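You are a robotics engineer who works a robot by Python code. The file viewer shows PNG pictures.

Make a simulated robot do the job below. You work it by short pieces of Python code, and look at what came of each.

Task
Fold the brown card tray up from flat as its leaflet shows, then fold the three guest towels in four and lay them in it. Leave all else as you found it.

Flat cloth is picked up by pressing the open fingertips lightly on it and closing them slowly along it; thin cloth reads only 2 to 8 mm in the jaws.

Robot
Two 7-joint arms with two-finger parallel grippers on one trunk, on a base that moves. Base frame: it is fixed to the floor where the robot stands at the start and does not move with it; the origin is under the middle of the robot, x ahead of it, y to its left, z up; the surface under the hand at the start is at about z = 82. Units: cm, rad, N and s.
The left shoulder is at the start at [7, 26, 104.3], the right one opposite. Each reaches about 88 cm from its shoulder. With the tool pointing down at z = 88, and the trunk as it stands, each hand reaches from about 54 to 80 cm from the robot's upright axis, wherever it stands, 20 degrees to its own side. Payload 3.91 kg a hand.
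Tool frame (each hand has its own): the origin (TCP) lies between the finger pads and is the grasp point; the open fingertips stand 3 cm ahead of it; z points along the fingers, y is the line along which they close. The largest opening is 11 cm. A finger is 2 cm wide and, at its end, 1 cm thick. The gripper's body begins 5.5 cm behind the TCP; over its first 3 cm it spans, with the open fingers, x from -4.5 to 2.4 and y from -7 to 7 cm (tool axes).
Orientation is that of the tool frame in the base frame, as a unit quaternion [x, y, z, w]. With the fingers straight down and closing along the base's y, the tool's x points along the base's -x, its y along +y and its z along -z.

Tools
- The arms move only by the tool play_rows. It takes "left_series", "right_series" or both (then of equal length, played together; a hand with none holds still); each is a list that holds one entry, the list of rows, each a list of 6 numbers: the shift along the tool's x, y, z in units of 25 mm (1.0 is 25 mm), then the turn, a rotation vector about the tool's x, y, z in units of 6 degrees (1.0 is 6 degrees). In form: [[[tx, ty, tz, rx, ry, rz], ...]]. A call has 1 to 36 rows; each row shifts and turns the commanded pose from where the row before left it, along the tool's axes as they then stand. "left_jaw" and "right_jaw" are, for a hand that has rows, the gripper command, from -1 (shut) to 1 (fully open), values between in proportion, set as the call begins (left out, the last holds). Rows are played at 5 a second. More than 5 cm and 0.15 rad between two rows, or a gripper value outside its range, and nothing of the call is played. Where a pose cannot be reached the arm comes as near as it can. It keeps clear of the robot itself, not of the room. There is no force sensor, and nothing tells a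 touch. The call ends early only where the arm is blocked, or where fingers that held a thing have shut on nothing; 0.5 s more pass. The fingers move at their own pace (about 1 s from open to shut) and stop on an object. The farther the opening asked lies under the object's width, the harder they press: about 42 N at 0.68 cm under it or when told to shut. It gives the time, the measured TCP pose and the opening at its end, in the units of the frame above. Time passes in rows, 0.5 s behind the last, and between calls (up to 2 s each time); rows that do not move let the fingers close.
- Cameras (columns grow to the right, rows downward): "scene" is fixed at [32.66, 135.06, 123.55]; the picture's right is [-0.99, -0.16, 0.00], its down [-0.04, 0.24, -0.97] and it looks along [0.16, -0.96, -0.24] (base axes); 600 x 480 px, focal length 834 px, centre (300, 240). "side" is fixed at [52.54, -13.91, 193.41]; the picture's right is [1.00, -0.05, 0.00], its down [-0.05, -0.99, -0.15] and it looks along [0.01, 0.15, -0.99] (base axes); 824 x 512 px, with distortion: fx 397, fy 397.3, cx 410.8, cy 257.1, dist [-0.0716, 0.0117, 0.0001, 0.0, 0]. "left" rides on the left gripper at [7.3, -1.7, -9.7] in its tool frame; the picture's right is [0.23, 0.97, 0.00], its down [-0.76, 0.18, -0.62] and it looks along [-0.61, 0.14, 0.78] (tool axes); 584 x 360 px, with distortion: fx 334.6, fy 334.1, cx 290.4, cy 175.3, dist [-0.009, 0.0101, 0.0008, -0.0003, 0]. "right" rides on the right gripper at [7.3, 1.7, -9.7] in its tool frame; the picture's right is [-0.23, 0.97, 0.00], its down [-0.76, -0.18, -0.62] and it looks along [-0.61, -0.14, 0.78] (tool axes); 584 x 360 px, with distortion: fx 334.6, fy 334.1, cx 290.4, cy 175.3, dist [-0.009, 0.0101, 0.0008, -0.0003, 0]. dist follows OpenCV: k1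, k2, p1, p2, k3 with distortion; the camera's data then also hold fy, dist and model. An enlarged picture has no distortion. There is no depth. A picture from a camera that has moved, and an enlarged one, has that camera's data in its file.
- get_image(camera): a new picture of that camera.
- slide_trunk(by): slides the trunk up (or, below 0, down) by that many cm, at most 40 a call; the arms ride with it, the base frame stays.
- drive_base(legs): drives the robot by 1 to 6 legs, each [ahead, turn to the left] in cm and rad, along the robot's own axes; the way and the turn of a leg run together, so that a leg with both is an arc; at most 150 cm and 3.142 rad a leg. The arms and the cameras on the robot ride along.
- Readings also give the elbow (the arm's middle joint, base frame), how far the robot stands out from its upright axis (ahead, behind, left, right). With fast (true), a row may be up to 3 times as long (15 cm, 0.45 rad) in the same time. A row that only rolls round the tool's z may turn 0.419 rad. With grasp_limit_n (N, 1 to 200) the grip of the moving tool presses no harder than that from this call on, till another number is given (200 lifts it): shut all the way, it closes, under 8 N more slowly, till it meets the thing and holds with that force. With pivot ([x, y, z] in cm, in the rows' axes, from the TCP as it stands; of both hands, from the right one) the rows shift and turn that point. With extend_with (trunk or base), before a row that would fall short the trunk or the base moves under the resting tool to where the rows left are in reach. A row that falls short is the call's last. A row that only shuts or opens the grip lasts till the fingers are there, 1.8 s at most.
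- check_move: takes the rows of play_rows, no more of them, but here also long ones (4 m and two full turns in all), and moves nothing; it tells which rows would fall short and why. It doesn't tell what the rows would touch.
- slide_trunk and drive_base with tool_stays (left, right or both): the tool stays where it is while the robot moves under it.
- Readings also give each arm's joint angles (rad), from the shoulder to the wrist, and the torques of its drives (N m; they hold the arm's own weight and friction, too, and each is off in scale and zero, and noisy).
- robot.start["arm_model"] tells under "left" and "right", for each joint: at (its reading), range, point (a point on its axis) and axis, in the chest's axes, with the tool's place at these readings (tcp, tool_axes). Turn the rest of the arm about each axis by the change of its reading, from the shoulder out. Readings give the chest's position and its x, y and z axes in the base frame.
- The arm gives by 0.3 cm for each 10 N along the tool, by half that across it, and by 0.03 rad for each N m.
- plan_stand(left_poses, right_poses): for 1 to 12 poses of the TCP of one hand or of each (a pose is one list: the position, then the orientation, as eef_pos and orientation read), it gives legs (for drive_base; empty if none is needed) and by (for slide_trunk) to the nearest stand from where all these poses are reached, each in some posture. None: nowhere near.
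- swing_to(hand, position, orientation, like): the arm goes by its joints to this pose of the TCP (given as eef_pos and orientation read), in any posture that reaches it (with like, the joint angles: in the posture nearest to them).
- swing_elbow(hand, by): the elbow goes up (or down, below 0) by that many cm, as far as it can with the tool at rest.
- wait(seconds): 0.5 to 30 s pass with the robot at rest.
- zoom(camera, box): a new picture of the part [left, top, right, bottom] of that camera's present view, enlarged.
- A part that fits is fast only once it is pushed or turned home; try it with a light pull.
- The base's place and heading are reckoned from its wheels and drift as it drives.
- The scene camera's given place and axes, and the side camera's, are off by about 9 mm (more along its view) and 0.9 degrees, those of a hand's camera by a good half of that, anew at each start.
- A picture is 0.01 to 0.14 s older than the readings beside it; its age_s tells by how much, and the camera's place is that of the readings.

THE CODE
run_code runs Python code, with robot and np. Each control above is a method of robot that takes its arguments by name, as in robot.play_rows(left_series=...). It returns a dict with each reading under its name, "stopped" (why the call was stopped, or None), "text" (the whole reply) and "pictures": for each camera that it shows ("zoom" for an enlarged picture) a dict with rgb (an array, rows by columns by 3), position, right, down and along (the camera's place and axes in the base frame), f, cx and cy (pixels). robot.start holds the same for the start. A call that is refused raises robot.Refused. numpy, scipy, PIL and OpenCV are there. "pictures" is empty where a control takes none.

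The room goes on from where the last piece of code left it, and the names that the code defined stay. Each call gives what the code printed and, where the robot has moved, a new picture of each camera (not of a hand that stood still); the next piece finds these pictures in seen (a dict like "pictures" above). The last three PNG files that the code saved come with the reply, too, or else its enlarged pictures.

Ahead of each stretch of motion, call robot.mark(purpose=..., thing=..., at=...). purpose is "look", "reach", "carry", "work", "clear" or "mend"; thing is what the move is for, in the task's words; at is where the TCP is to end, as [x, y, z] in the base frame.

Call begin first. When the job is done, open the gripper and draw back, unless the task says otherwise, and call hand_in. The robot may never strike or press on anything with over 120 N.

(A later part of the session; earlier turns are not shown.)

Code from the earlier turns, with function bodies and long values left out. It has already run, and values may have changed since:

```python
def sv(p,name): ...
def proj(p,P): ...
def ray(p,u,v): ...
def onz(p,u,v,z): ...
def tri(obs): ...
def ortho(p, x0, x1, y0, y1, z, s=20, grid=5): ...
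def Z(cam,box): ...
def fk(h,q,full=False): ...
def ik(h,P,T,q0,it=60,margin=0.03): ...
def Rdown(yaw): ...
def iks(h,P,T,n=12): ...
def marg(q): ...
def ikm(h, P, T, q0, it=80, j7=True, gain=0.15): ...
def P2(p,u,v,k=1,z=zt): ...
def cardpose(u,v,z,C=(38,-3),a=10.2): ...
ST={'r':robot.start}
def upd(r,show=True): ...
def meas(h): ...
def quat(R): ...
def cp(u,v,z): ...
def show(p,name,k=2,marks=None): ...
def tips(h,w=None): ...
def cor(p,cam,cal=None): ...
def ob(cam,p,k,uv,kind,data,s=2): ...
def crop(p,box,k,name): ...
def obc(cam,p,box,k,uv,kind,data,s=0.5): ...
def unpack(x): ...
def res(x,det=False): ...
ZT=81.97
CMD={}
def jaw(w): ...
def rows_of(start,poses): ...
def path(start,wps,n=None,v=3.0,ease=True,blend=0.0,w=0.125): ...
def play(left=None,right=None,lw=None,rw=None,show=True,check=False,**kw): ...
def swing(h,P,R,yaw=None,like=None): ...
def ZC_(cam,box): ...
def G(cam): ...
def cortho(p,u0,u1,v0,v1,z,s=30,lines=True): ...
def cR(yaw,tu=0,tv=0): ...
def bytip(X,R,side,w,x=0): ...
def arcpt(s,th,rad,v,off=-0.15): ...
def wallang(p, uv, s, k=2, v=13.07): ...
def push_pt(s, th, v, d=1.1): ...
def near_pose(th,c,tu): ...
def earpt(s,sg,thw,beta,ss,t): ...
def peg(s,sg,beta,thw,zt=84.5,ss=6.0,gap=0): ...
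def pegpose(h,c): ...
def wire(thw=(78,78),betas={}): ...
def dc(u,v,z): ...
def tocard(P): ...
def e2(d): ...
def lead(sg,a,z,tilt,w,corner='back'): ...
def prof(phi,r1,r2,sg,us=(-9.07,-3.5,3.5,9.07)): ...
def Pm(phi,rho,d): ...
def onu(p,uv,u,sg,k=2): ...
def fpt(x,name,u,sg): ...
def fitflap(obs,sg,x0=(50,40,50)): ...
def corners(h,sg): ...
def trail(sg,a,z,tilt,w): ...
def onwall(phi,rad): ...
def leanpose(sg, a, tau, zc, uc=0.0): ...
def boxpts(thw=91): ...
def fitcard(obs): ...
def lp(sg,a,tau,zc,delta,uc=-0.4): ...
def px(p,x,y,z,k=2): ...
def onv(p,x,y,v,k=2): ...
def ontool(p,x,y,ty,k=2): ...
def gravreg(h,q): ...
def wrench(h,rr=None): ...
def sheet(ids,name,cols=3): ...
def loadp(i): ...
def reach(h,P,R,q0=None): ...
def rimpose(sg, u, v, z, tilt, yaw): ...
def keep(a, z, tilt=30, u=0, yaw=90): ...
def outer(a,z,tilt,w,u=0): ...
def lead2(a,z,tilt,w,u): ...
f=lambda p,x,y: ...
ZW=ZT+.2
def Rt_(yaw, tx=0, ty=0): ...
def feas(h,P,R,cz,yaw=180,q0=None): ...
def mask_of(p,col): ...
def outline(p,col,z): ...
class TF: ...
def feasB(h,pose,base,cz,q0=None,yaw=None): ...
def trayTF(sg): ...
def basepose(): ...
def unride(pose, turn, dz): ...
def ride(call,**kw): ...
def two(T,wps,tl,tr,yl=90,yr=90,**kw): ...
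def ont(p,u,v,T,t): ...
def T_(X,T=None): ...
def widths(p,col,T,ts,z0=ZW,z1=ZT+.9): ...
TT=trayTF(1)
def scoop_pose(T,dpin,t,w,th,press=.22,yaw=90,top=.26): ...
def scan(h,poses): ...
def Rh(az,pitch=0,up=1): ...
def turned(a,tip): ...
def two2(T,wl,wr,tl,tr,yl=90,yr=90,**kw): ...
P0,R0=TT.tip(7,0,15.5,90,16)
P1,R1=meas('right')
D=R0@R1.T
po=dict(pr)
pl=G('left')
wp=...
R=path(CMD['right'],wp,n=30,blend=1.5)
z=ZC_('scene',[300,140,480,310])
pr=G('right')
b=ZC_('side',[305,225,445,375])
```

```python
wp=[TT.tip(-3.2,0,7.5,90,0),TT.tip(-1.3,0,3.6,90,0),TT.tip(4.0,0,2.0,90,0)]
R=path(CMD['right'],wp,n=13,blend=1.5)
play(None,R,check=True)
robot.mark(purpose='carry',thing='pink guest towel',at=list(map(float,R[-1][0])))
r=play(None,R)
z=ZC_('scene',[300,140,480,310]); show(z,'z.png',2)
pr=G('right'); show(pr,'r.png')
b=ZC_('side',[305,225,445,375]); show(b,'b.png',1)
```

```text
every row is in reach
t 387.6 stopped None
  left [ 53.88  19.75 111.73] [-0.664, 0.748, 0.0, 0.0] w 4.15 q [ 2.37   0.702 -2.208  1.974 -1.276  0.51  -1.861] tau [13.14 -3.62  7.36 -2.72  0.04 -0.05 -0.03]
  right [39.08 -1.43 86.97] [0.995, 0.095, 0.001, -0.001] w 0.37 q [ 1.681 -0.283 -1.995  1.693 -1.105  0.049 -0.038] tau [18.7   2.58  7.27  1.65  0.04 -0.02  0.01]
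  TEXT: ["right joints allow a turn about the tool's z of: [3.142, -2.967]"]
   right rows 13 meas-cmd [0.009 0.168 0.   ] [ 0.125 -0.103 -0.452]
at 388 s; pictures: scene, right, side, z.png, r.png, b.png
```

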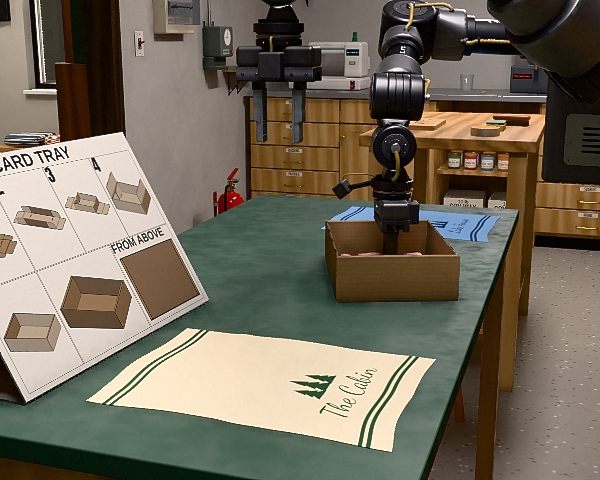

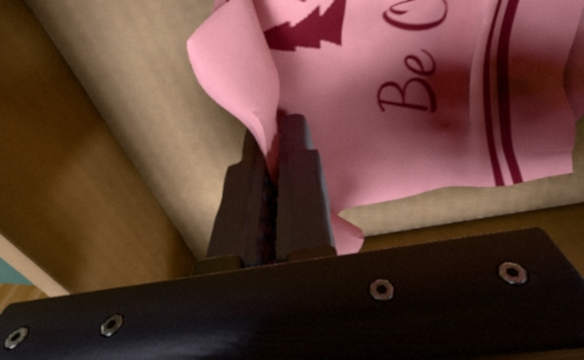

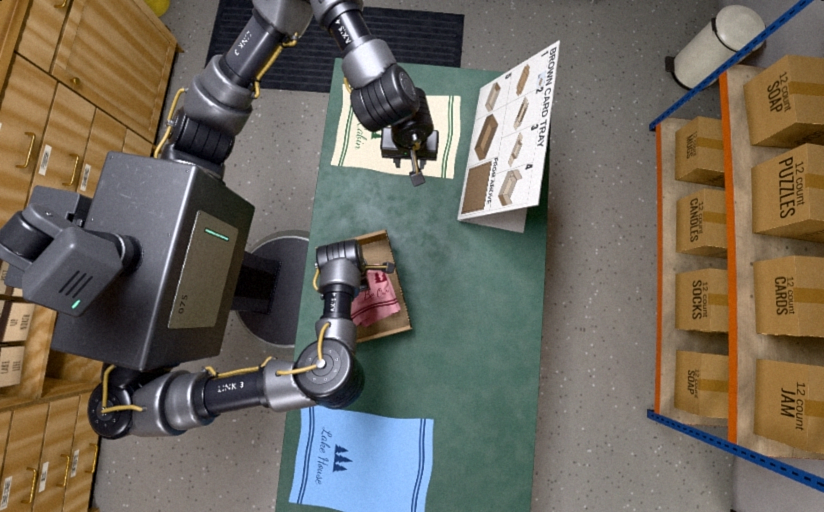

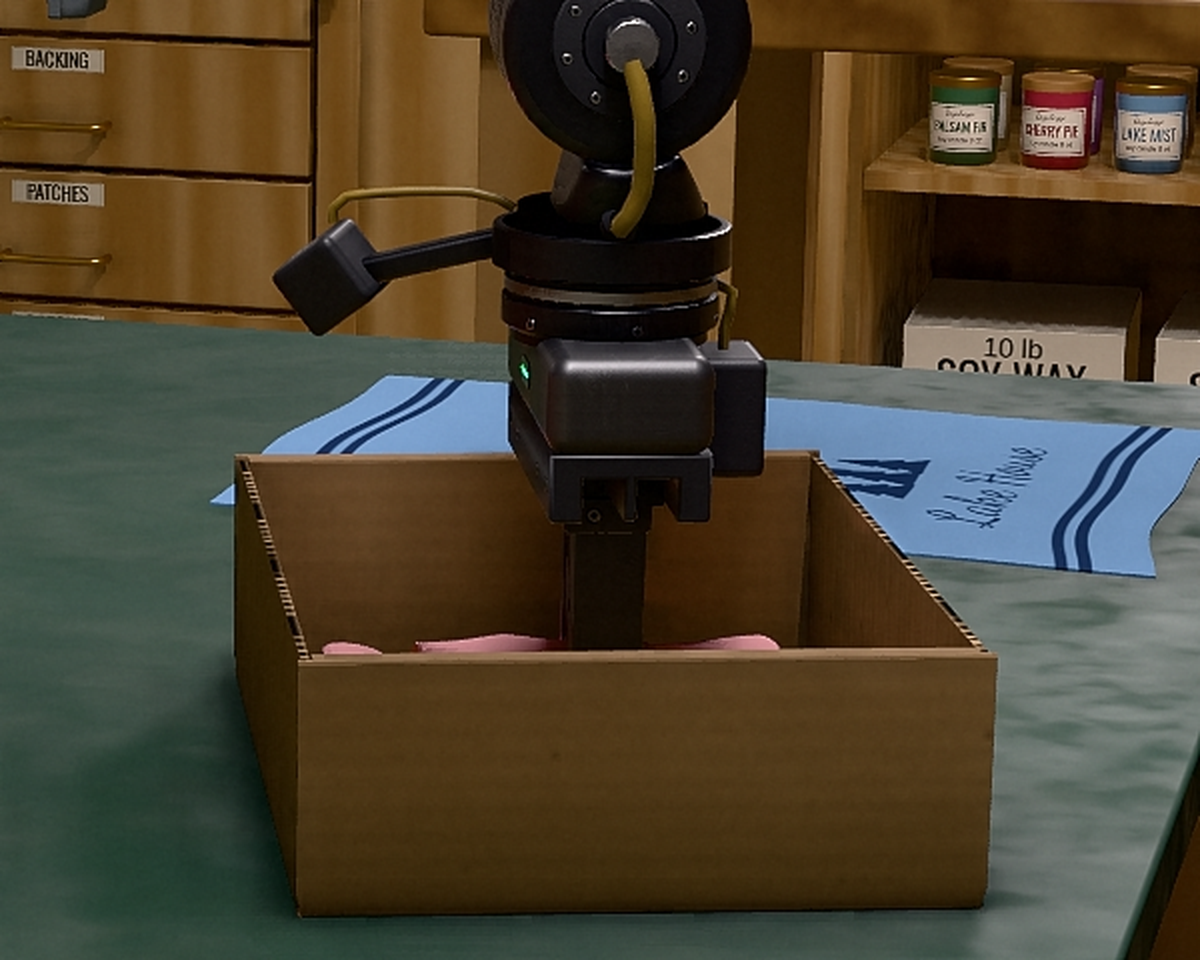

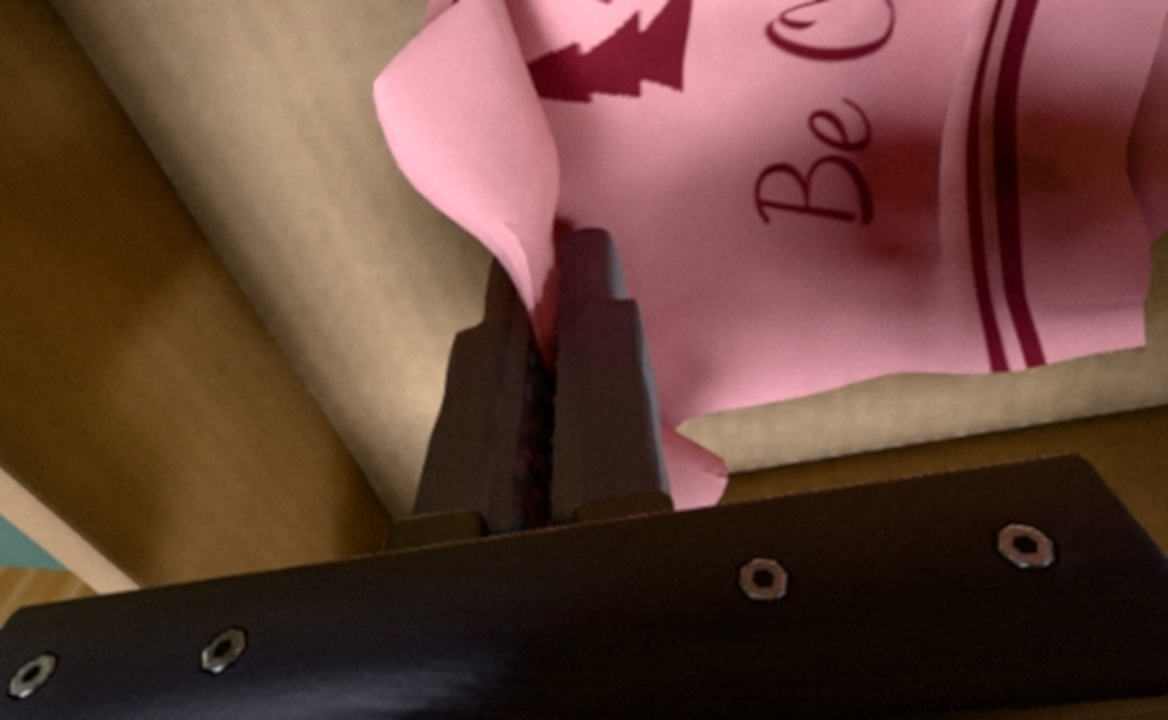

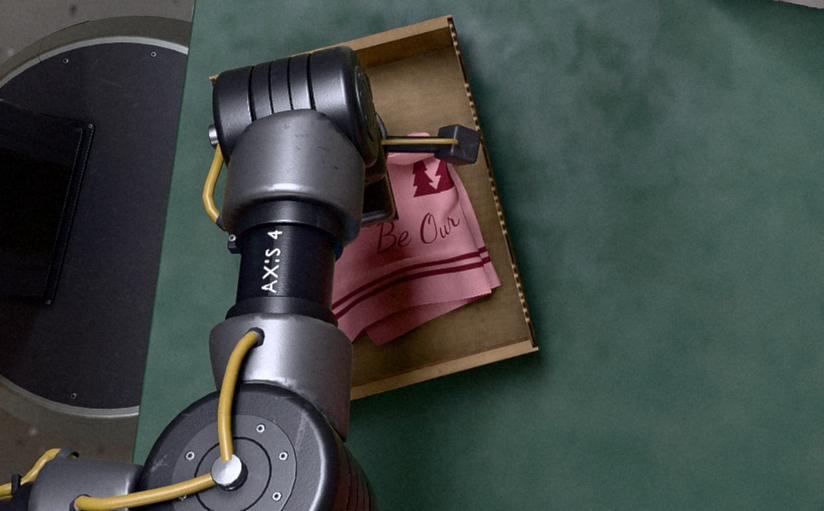

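```python
robot.mark(purpose='clear',thing='pink guest towel',at=list(map(float,CMD['right'][0])))
r=play(None,[CMD['right']]*3,rw=10)
pr=G('right'); show(pr,'r.png')
b=ZC_('side',[305,225,445,375]); show(b,'b.png',1)
```

```text
t 389.5 stopped None
  left [ 53.88  19.77 111.72] [-0.664, 0.748, 0.0, 0.0] w 4.15 q [ 2.37   0.702 -2.208  1.974 -1.276  0.51  -1.861] tau [13.29 -4.    7.37 -2.83  0.01 -0.06 -0.02]
  right [39.09 -1.42 86.97] [0.996, 0.094, 0.0, -0.001] w 9.98 q [ 1.681 -0.283 -1.995  1.691 -1.105  0.051 -0.04 ] tau [19.28  2.91  7.1   1.95  0.   -0.11  0.06]
  TEXT: ["right joints allow a turn about the tool's z of: [3.142, -2.967]"]
   right rows 3 meas-cmd [0.019 0.178 0.   ] [ 0.114  0.011 -0.577]
at 390 s; pictures: scene, right, side, r.png, b.png
```

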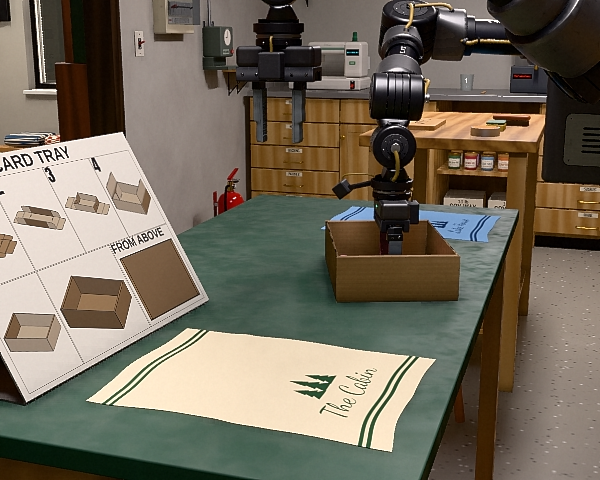

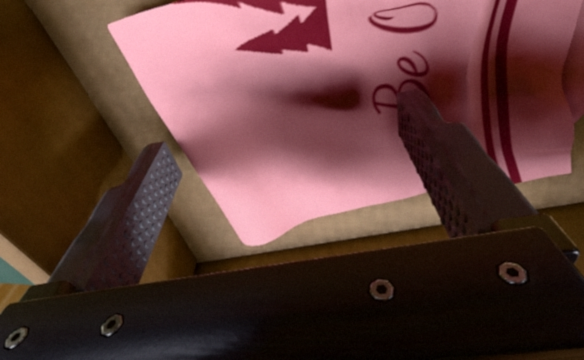

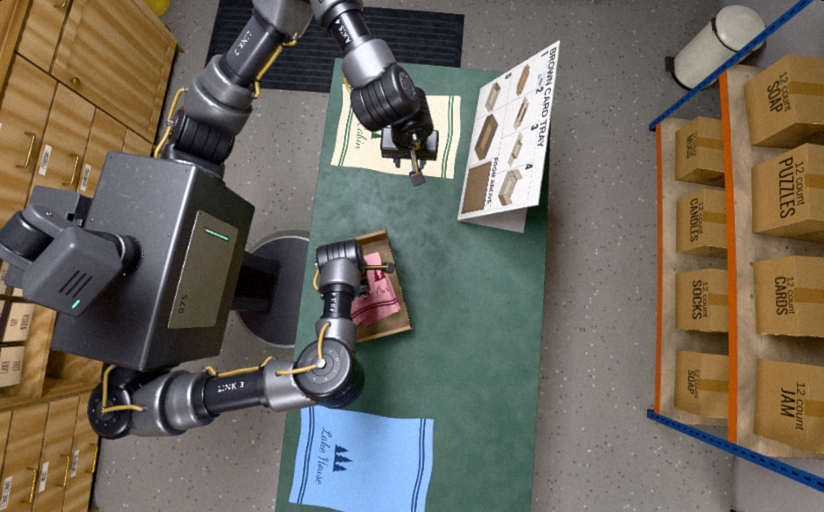

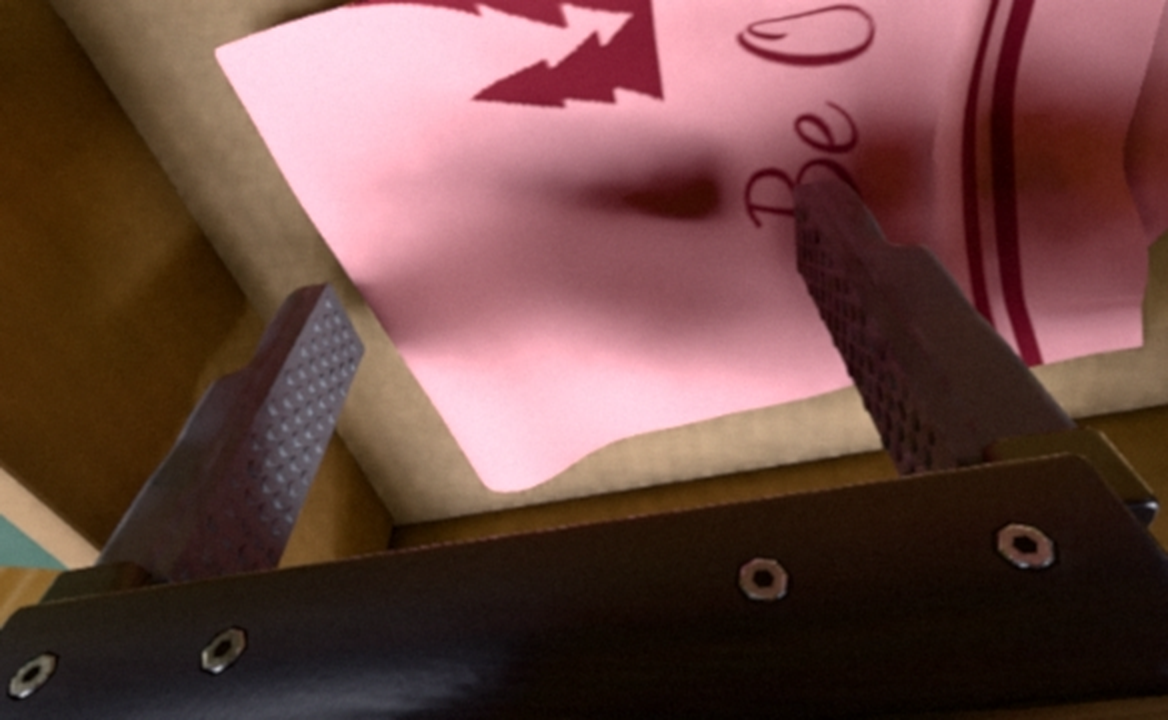

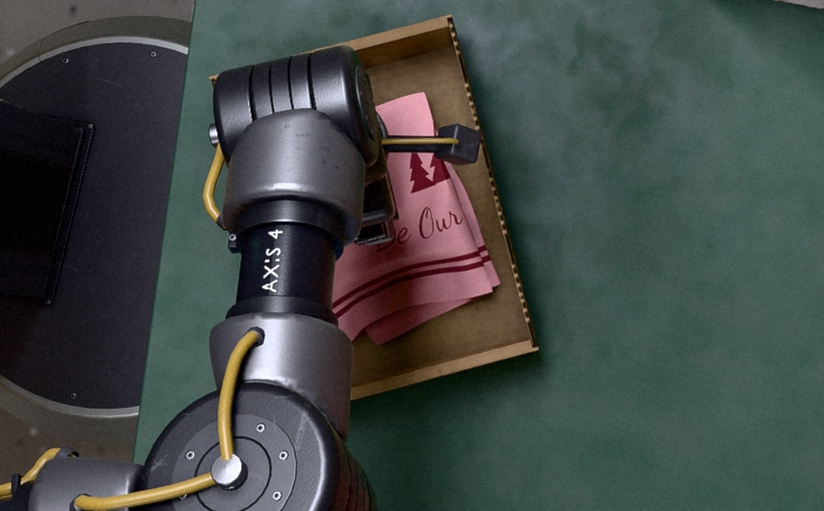

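```python
b=ZC_('side',[280,390,450,512]); show(b,'b.png',1)
z=ZC_('scene',[315,195,510,255]); show(z,'z.png',2)
o=outline(b,'blue',ZW)
for dirn in [(1,1),(-1,1)]:
    print(o[np.argmax(o@np.array(dirn))].round(2))
o2=outline(z,'blue',ZW)
for dirn in [(1,1),(-1,1),(1,-1),(-1,-1)]:
    print(o2[np.argmax(o2@np.array(dirn))].round(2))
print({k:v for k,v in ST['r'].items() if 'stands' in k or 'out' in k})
```

```text
[ 56.36 -41.61]
[ 19.83 -36.85]
[ 29.64 -36.61]
[ 20.93 -34.53]
[ 35.45 -65.23]
[ 16.73 -60.9 ]
{"right joints allow a turn about the tool's z of": [3.142, -2.967], 'stands out': [53.0, 28.0, 56.0, 33.0]}
at 390 s; pictures: b.png, z.png
```

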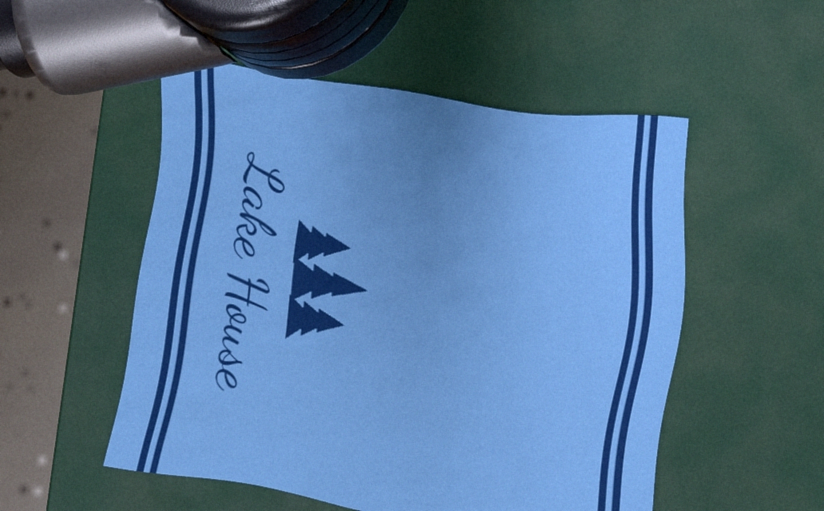

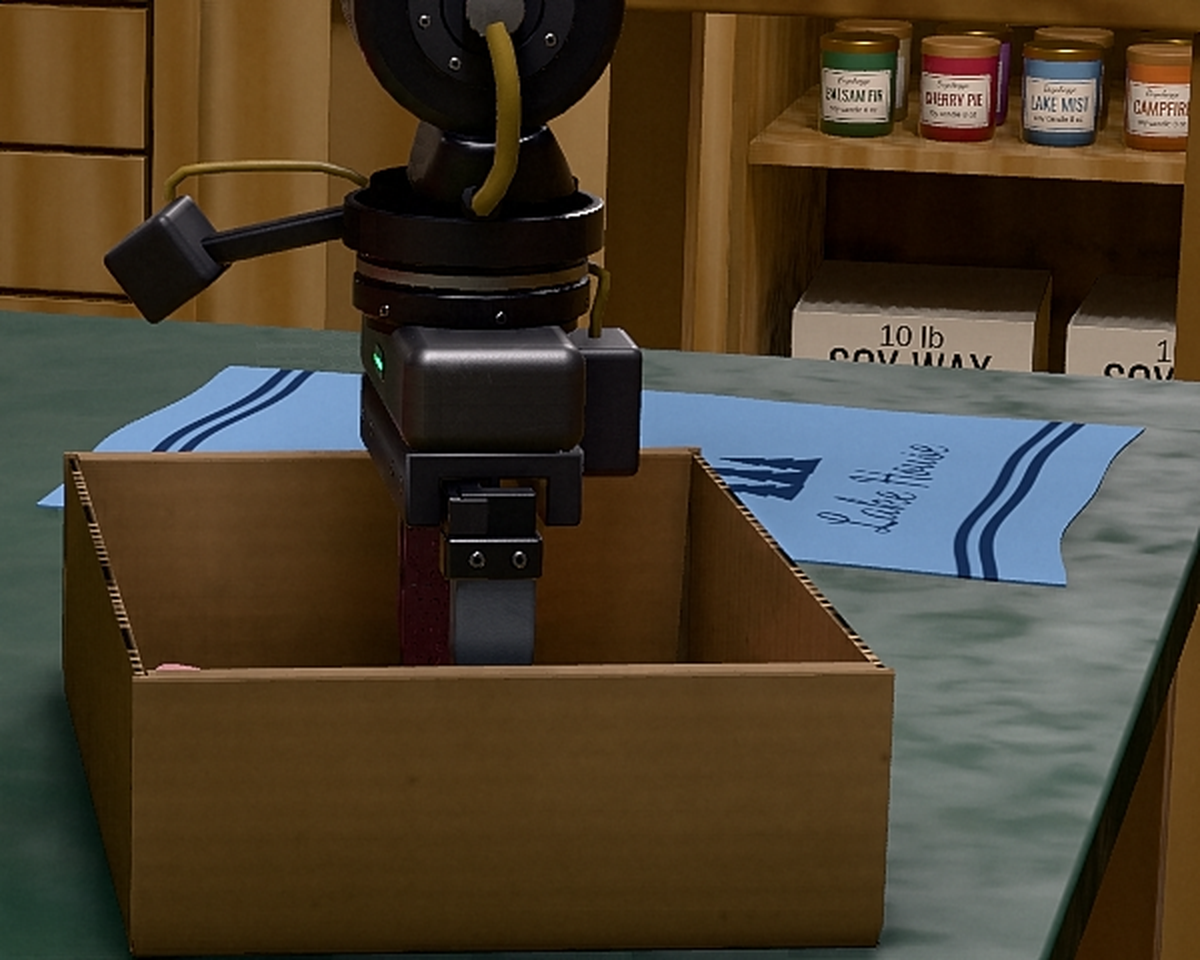

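```python
T5=TF((56.4,-41.6),(20.9,-34.5)); print(T5.a)
WP=[(1.7,0,1.5),(1.7,8,0),(-3,22.6,6),(2,20.4,14),(6.5,15.8,22),(11,10.3,28),(12,7,22),(7.5,4,12),(2.5,1.5,0)]
for hd in (-52,-56,-60,-64,-68):
  for cz in (121.2,):
    for h,t,yaw in (('left',16.3,90),('left',16.3,270),('right',-16.3,90),('right',-16.3,270)):
        q=None;o=[]
        for d,hh,a in WP:
            m,q=feasB(h,T5.tip(d,t,hh,yaw,a),(0,0.1,hd),cz,q0=q); o.append(round(float(m),2))
        print(hd,cz,h,yaw,o)
```

```text
-101.30993247402021
-52 121.2 left 90 [0.06, 0.06, 0.13, 0.18, 0.2, 0.2, 0.19, 0.13, 0.01]
-52 121.2 left 270 [0.35, 0.3, 0.34, 0.44, 0.53, 0.63, 0.46, 0.43, 0.24]
-52 121.2 right 90 [0.35, 0.29, 0.1, 0.15, 0.15, 0.17, 0.25, 0.31, 0.38]
-52 121.2 right 270 [0.39, 0.43, 0.34, 0.32, 0.27, 0.25, 0.28, 0.34, 0.42]
-56 121.2 left 90 [0.1, 0.11, 0.13, 0.18, 0.2, 0.2, 0.19, 0.15, 0.09]
-56 121.2 left 270 [0.38, 0.32, 0.33, 0.42, 0.52, 0.63, 0.57, 0.46, 0.34]
-56 121.2 right 90 [0.35, 0.35, 0.16, 0.21, 0.22, 0.21, 0.25, 0.31, 0.38]
-56 121.2 right 270 [0.36, 0.39, 0.28, 0.26, 0.21, 0.2, 0.28, 0.34, 0.39]
-60 121.2 left 90 [0.11, 0.12, 0.14, 0.18, 0.19, 0.19, 0.19, 0.16, 0.11]
-60 121.2 left 270 [0.39, 0.32, 0.31, 0.41, 0.51, 0.62, 0.56, 0.46, 0.35]
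-60 121.2 right 90 [0.3, 0.33, 0.23, 0.21, 0.16, 0.15, 0.24, 0.28, 0.33]
-60 121.2 right 270 [0.29, 0.32, 0.22, 0.19, 0.15, 0.14, 0.23, 0.27, 0.32]
-64 121.2 left 90 [0.12, 0.13, 0.15, 0.19, 0.19, 0.18, 0.18, 0.16, 0.12]
-64 121.2 left 270 [0.39, 0.32, 0.28, 0.38, 0.5, 0.62, 0.56, 0.46, 0.35]
-64 121.2 right 90 [0.22, 0.25, 0.17, 0.14, 0.1, 0.09, 0.17, 0.21, 0.25]
-64 121.2 right 270 [0.22, 0.24, 0.16, 0.13, 0.09, 0.08, 0.16, 0.2, 0.24]
-68 121.2 left 90 [0.13, 0.14, 0.16, 0.19, 0.19, 0.17, 0.18, 0.16, 0.13]
-68 121.2 left 270 [0.39, 0.31, 0.25, 0.35, 0.47, 0.61, 0.55, 0.45, 0.35]
-68 121.2 right 90 [0.15, 0.18, 0.1, 0.08, 0.04, 0.03, 0.1, 0.13, 0.18]
-68 121.2 right 270 [0.15, 0.17, 0.09, 0.07, 0.03, 0.02, 0.1, 0.13, 0.17]
at 390 s; pictures: none, as the robot has not moved
```

```python
turn=-57-np.degrees(basepose()[1]); print(turn)
pR=unride(T5.tip(1.0,-16.3,13,270),turn,0)
pL=(np.array([61.0,8.0,ZT+23]),unride(T5.tip(0,0,0,90),turn,0)[1])
R=path(CMD['right'],[TT.tip(3,0,10.5,90),pR],n=12,blend=2.5)
L=path(CMD['left'],[pL],n=12)
play(L,R,check=True)
robot.mark(purpose='reach',thing='blue guest towel',at=list(map(float,T5.tip(1.0,-16.3,13,270)[0])))
r=play(L,R)
pr=G('right'); show(pr,'r.png')
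r=ride(robot.drive_base,legs=[[0,float(np.radians(turn))]])
b=ZC_('side',[305,225,425,355]); show(b,'b.png',1)
```

```text
-43.13442135783408
every row is in reach
t 392.4 stopped None
  left [ 60.94   7.74 104.76] [-0.275, 0.961, 0.001, -0.002] w 4.15 q [ 2.126  0.356 -2.257  1.604 -1.082  0.504 -2.721] tau [17.68 -0.16  6.61 -2.67  0.   -0.12 -0.02]
  right [ 40.88 -10.71  98.  ] [0.963, 0.269, 0.003, -0.003] w 9.98 q [ 1.925 -0.005 -1.904  1.92  -1.131  0.218 -0.445] tau [19.81  3.61  6.78  0.51 -0.03 -0.07  0.02]
  TEXT: ["left joints allow a turn about the tool's z of: [0.349, -5.76]", "right joints allow a turn about the tool's z of: [3.491, -2.618]"]
   left rows 12 meas-cmd [-0.06 -0.26 -0.21] [0.047 0.252 0.114]
   right rows 12 meas-cmd [-0.096  0.054  0.03 ] [ 0.425 -0.236 -0.611]
t 394.9 stopped None
  left [ 49.92 -35.87 104.67] [0.097, 0.995, 0.001, -0.001] w 4.15 q [ 2.124  0.356 -2.257  1.606 -1.082  0.503 -2.719] tau [17.58 -0.29  6.81 -2.91  0.09 -0.05 -0.07]
  right [ 22.68 -35.64  97.96] [0.995, -0.098, -0.001, -0.002] w 9.98 q [ 1.925 -0.01  -1.906  1.911 -1.134  0.227 -0.457] tau [20.79  4.13  6.84  0.59 -0.12 -0.11  0.04]
[0.33, -0.14, -0.994] [0.1, 0.04, 121.19]
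at 395 s; pictures: scene, right, left, side, r.png, b.png
```

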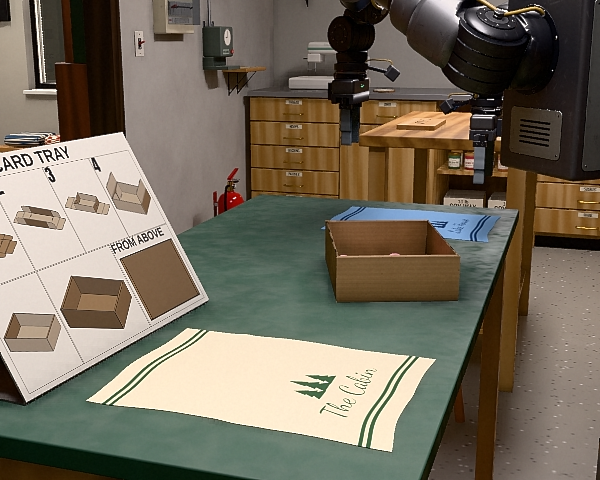

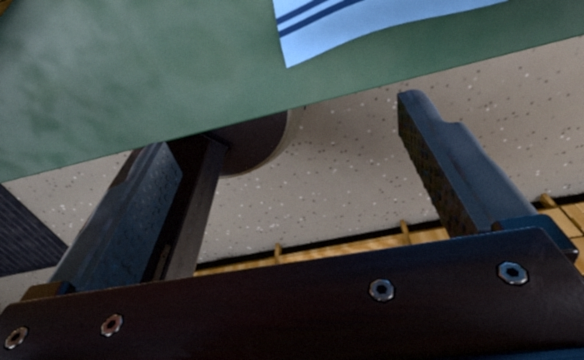

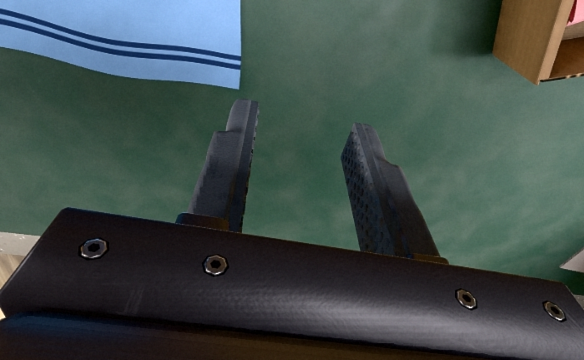

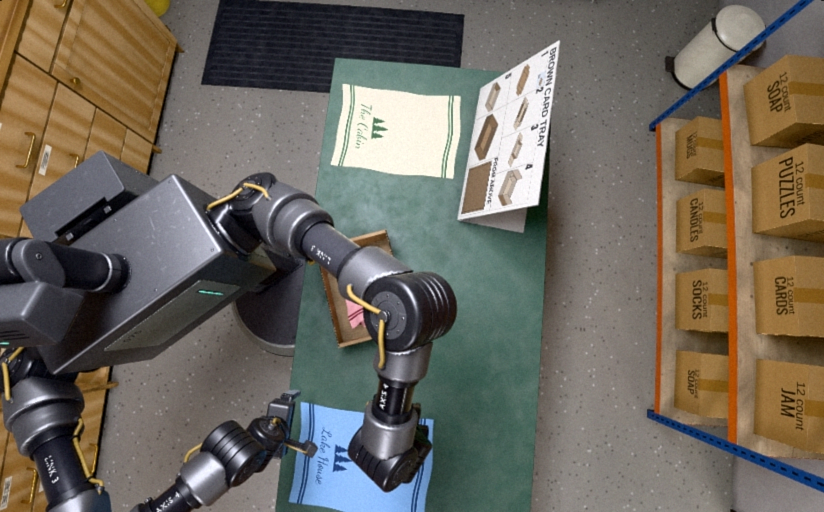

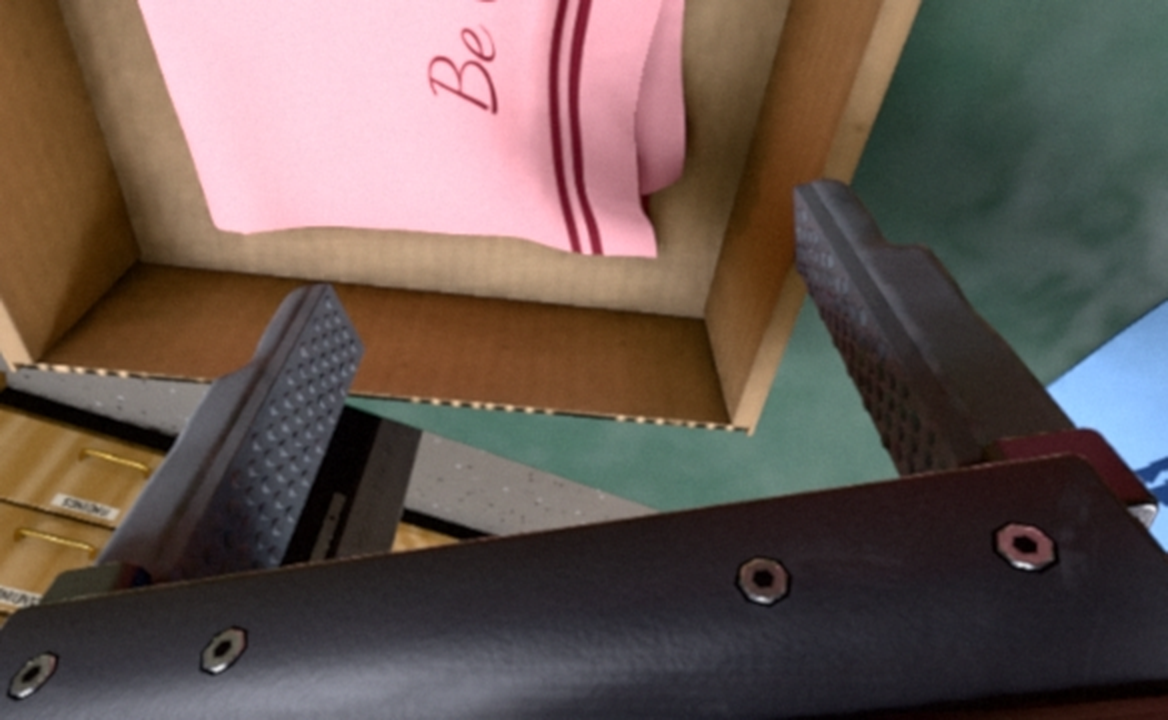

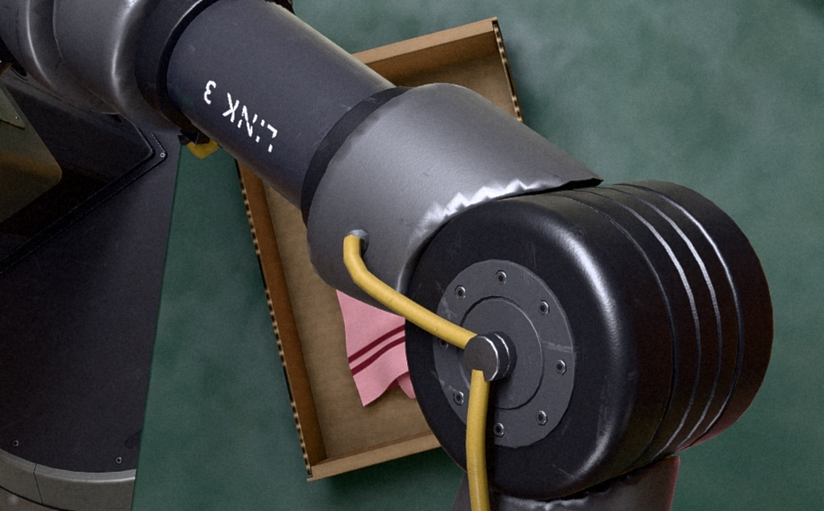

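```python
pl=G('left'); pr=G('right')
def edge(p,col,T,ts,z=ZW):
    o=T.inv(outline(p,col,z))
    print('edge',[(t,float(o[abs(o[:,1]-t)<.25,0].min().round(2))) for t in ts if (abs(o[:,1]-t)<.25).any()])
    sg=np.sign(ts[0]); k=np.argmax(-o[:,0]+sg*o[:,1]); print('corner',o[k].round(2))
    print('end',[(d,float((sg*(sg*o[abs(o[:,0]-d)<.25,1]).max()).round(2))) for d in (1,2,3,4,6,10,14,18,22,25) if (abs(o[:,0]-d)<.25).any()])
edge(pl,'blue',T5,[12,14,15,16,17]); edge(pr,'blue',T5,[-12,-14,-15,-16,-17])
b=ZC_('side',[280,390,450,512]); edge(b,'blue',T5,[-4,-8,-12,-14,-15,-16,-17])
print(T5.inv(CMD['left'][0]),T5.inv(CMD['right'][0]))
```

```text
edge [(12, 0.43), (14, 0.15), (15, 0.11), (16, -0.02), (17, -0.12)]
corner [-0.11 18.34]
end [(1, 18.54), (2, 18.59), (3, 18.65), (4, 18.75), (6, 18.93), (10, 19.63), (14, 19.73), (18, 19.38), (22, 19.31)]
edge [(-14, 0.55), (-15, 0.5), (-16, 0.46), (-17, 0.44)]
corner [  0.52 -17.8 ]
end [(1, -17.87), (2, -17.71), (3, -17.53), (4, -17.25), (6, -16.87), (10, -16.62), (14, -16.75)]
edge [(-4, 0.9), (-8, 0.99), (-12, 0.83), (-14, 0.69), (-15, 0.63), (-16, 0.57), (-17, 0.54)]
corner [  0.58 -18.06]
end [(1, -18.1), (2, -17.92), (3, -17.74), (4, -17.49), (6, -17.13), (10, -16.87), (14, -17.01), (18, -16.95), (22, -16.86), (25, -17.11)]
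[-4.538 10.811] [  0.864 -16.079]
at 395 s; pictures: 664_zoom.png
```

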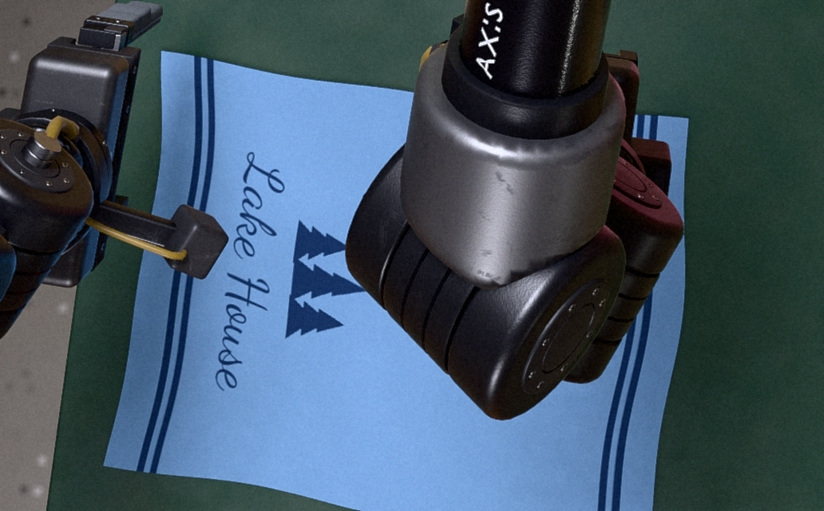

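```python
T5=TF(T5.p(-0.1,18.34)[:2],T5.p(0.45,-17.85)[:2]); print(T5.a)
L=path(CMD['left'],[T5.tip(1.3,15.8,7,90,1.5),T5.tip(1.6,16.2,2.5,90,1.5)],n=12,blend=2)
R=path(CMD['right'],[T5.tip(1.6,-16.2,2.5,270,1.5)],n=12)
play(L,R,check=True)
robot.mark(purpose='reach',thing='blue guest towel',at=list(map(float,L[-1][0])))
r=play(L,R,lw=3.8,rw=3.8)
pl=G('left'); pr=G('right')
edge(pl,'blue',T5,[10,12,14,15,16,17]); edge(pr,'blue',T5,[-10,-12,-14,-15,-16,-17])
print(T5.inv(meas('left')[0]),T5.inv(meas('right')[0]))
show(pl,'l.png',marks=[T5.p(0,t,.2) for t in (12,14,16,18.1)]); show(pr,'r.png',marks=[T5.p(0,-t,.2) for t in (12,14,16,18.1)])
```

```text
-100.43924297558586
every row is in reach
t 397.7 stopped None
  left [ 54.22 -42.73  87.26] [0.088, 0.996, -0.01, -0.001] w 3.84 q [ 1.721  0.192 -2.381  1.096 -0.883  0.461 -2.88 ] tau [20.53  0.74  5.46 -2.76  0.11 -0.19  0.  ]
  right [ 22.71 -36.69  87.47] [0.995, -0.098, 0.001, 0.01] w 3.84 q [ 1.717 -0.052 -2.047  1.808 -1.082  0.021 -0.538] tau [20.99  2.42  6.77  1.77 -0.02 -0.21  0.07]
  TEXT: ["left joints allow a turn about the tool's z of: [0.175, -6.283]", "right joints allow a turn about the tool's z of: [3.491, -2.618]"]
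   left rows 12 meas-cmd [-0.292 -0.029 -0.209] [ 0.345 -0.049  0.341]
   right rows 12 meas-cmd [0.062 0.141 0.001] [ 0.321 -0.292 -0.808]
edge [(12, 0.4), (14, 0.12), (15, 0.0), (16, -0.05), (17, -0.11)]
corner [ 4.82 24.65]
end [(1, 18.18), (2, 18.18), (3, 18.29), (4, 20.59), (6, 24.78), (10, 19.14), (14, 19.19)]
edge [(-12, 0.37), (-14, 0.19), (-15, 0.13), (-16, 0.12), (-17, 0.04)]
corner [  3.17 -26.78]
end [(1, -18.05), (2, -17.86), (3, -26.8), (4, -26.64), (6, -26.79), (10, -17.01), (14, -17.18)]
[ 1.603 15.918] [  1.372 -16.165]
at 398 s; pictures: scene, right, left, side, l.png, r.png
```

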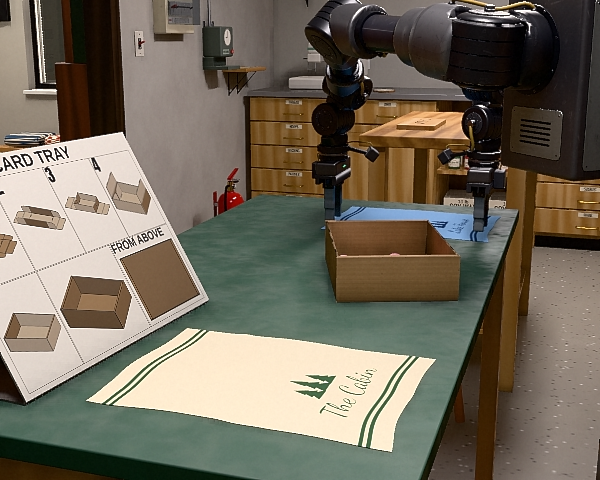

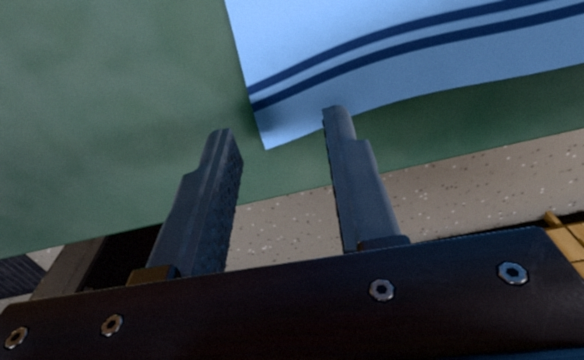

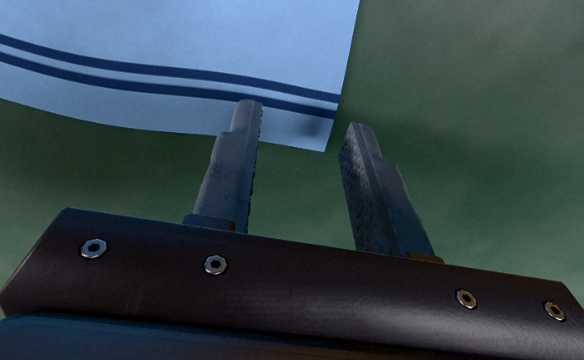

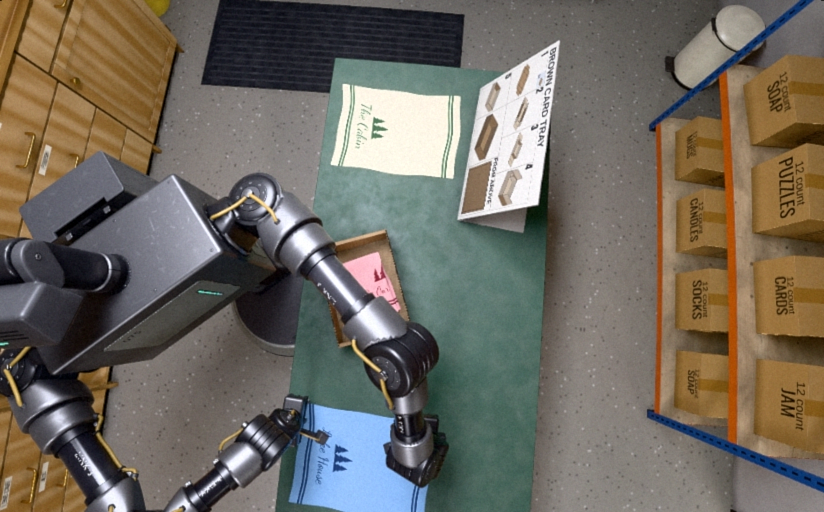

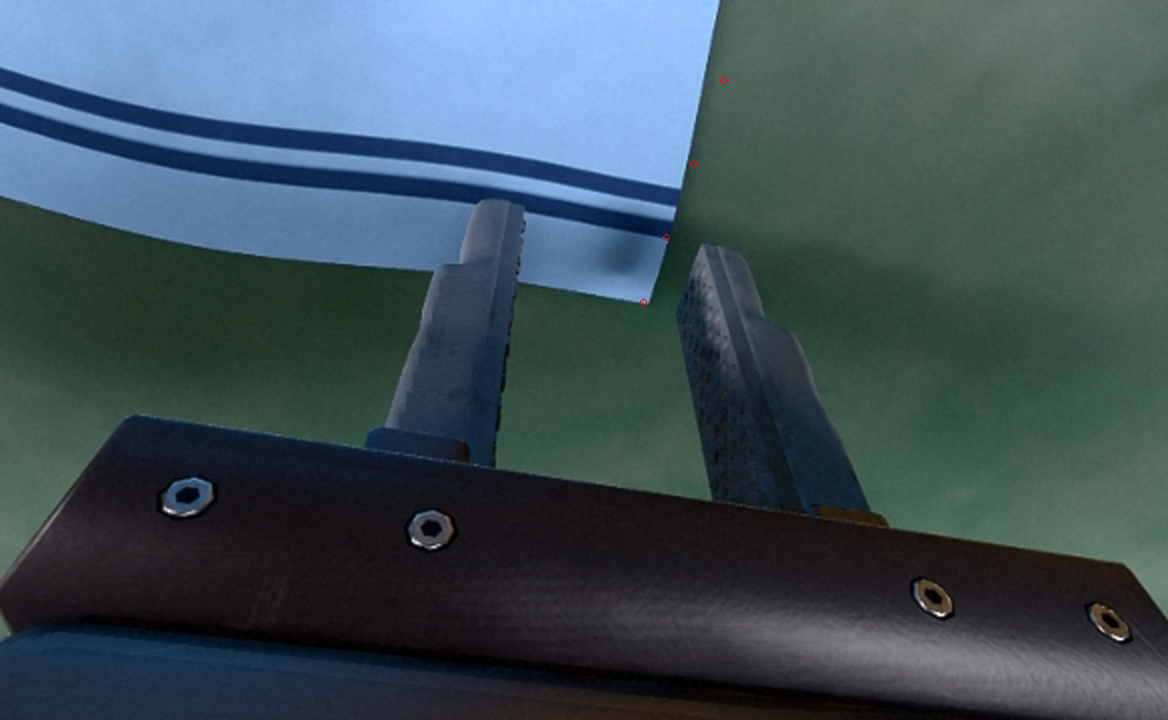

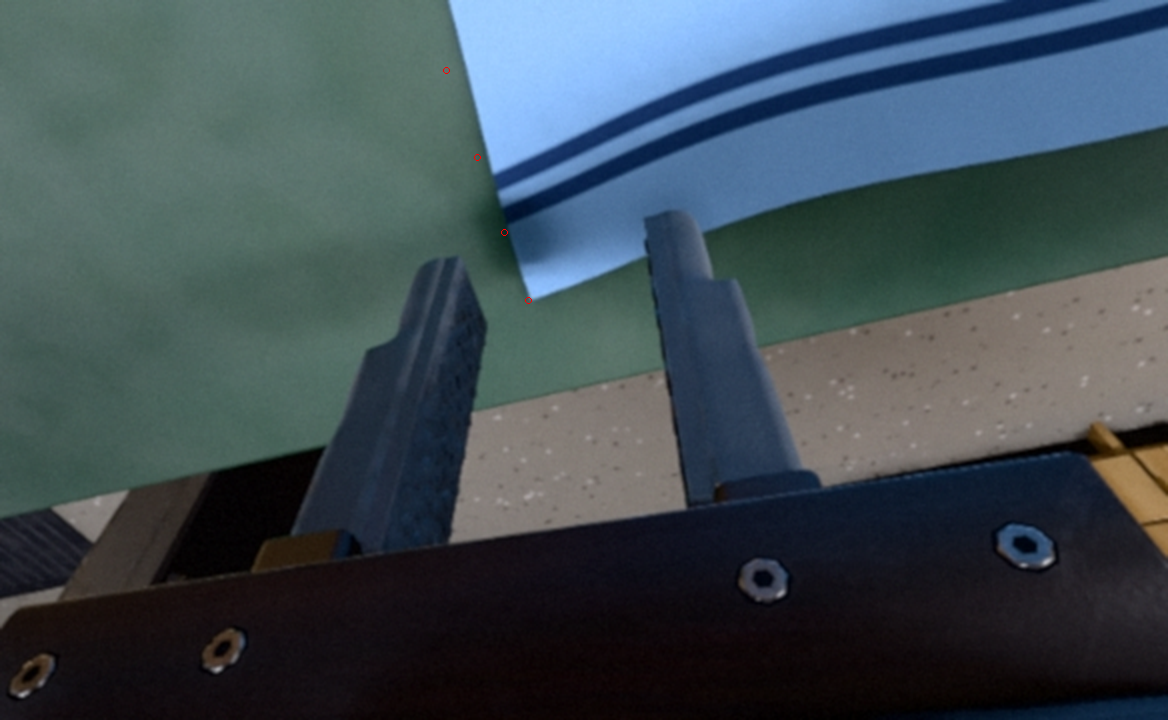

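```python
L=path(CMD['left'],[T5.tip(1.5,16.45,0.7,90,1.5),T5.tip(1.5,16.45,0.09,90,1.5)],n=6)
R=path(CMD['right'],[T5.tip(1.8,-16.1,0.5,270,1.5),T5.tip(1.8,-16.1,-0.12,270,1.5)],n=6)
robot.mark(purpose='reach',thing='blue guest towel',at=list(map(float,L[-1][0])))
r=play(L,R)
r=play([CMD['left']]*2,[CMD['right']]*2,lw=0,rw=0)
pl=G('left'); pr=G('right'); show(pl,'l.png'); show(pr,'r.png')
```

```text
t 399.6 stopped None
  left [ 54.52 -42.75  85.11] [0.088, 0.996, -0.012, -0.004] w 3.75 q [ 1.674  0.183 -2.395  1.044 -0.853  0.463 -2.896] tau [18.38 -0.06  4.33 -2.76  0.14 -0.02 -0.07]
  right [ 22.79 -36.94  85.09] [0.995, -0.098, 0.002, 0.012] w 3.84 q [ 1.669 -0.063 -2.079  1.763 -1.065 -0.014 -0.569] tau [19.41  1.69  5.86  2.08  0.16 -0.06  0.04]
  TEXT: ["left joints allow a turn about the tool's z of: [0.175, -6.283]", "right joints allow a turn about the tool's z of: [3.665, -2.618]"]
   left rows 6 meas-cmd [-0.256 -0.102  0.051] [0.148 0.314 0.337]
   right rows 6 meas-cmd [0.08  0.105 0.241] [ 0.083 -0.385 -0.806]
t 402.4 stopped None
  left [ 54.46 -42.73  85.14] [0.091, 0.996, -0.01, 0.0] w 0.28 q [ 1.677  0.18  -2.396  1.051 -0.855  0.457 -2.896] tau [17.74 -0.03  3.75 -2.28 -0.01  0.02 -0.07]
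  right [ 22.8  -36.98  85.13] [0.995, -0.098, 0.002, 0.013] w 0.25 q [ 1.67  -0.063 -2.079  1.765 -1.066 -0.016 -0.565] tau [18.38  1.57  5.95  2.51  0.33  0.1   0.04]
  TEXT: ["left joints allow a turn about the tool's z of: [0.175, -6.283]", "right joints allow a turn about the tool's z of: [3.665, -2.618]"]
   left rows 2 meas-cmd [-0.316 -0.082  0.081] [ 0.334 -0.168 -0.   ]
   right rows 2 meas-cmd [0.09  0.065 0.281] [-0.031 -0.375 -0.806]
at 402 s; pictures: scene, right, left, side, l.png, r.png
```

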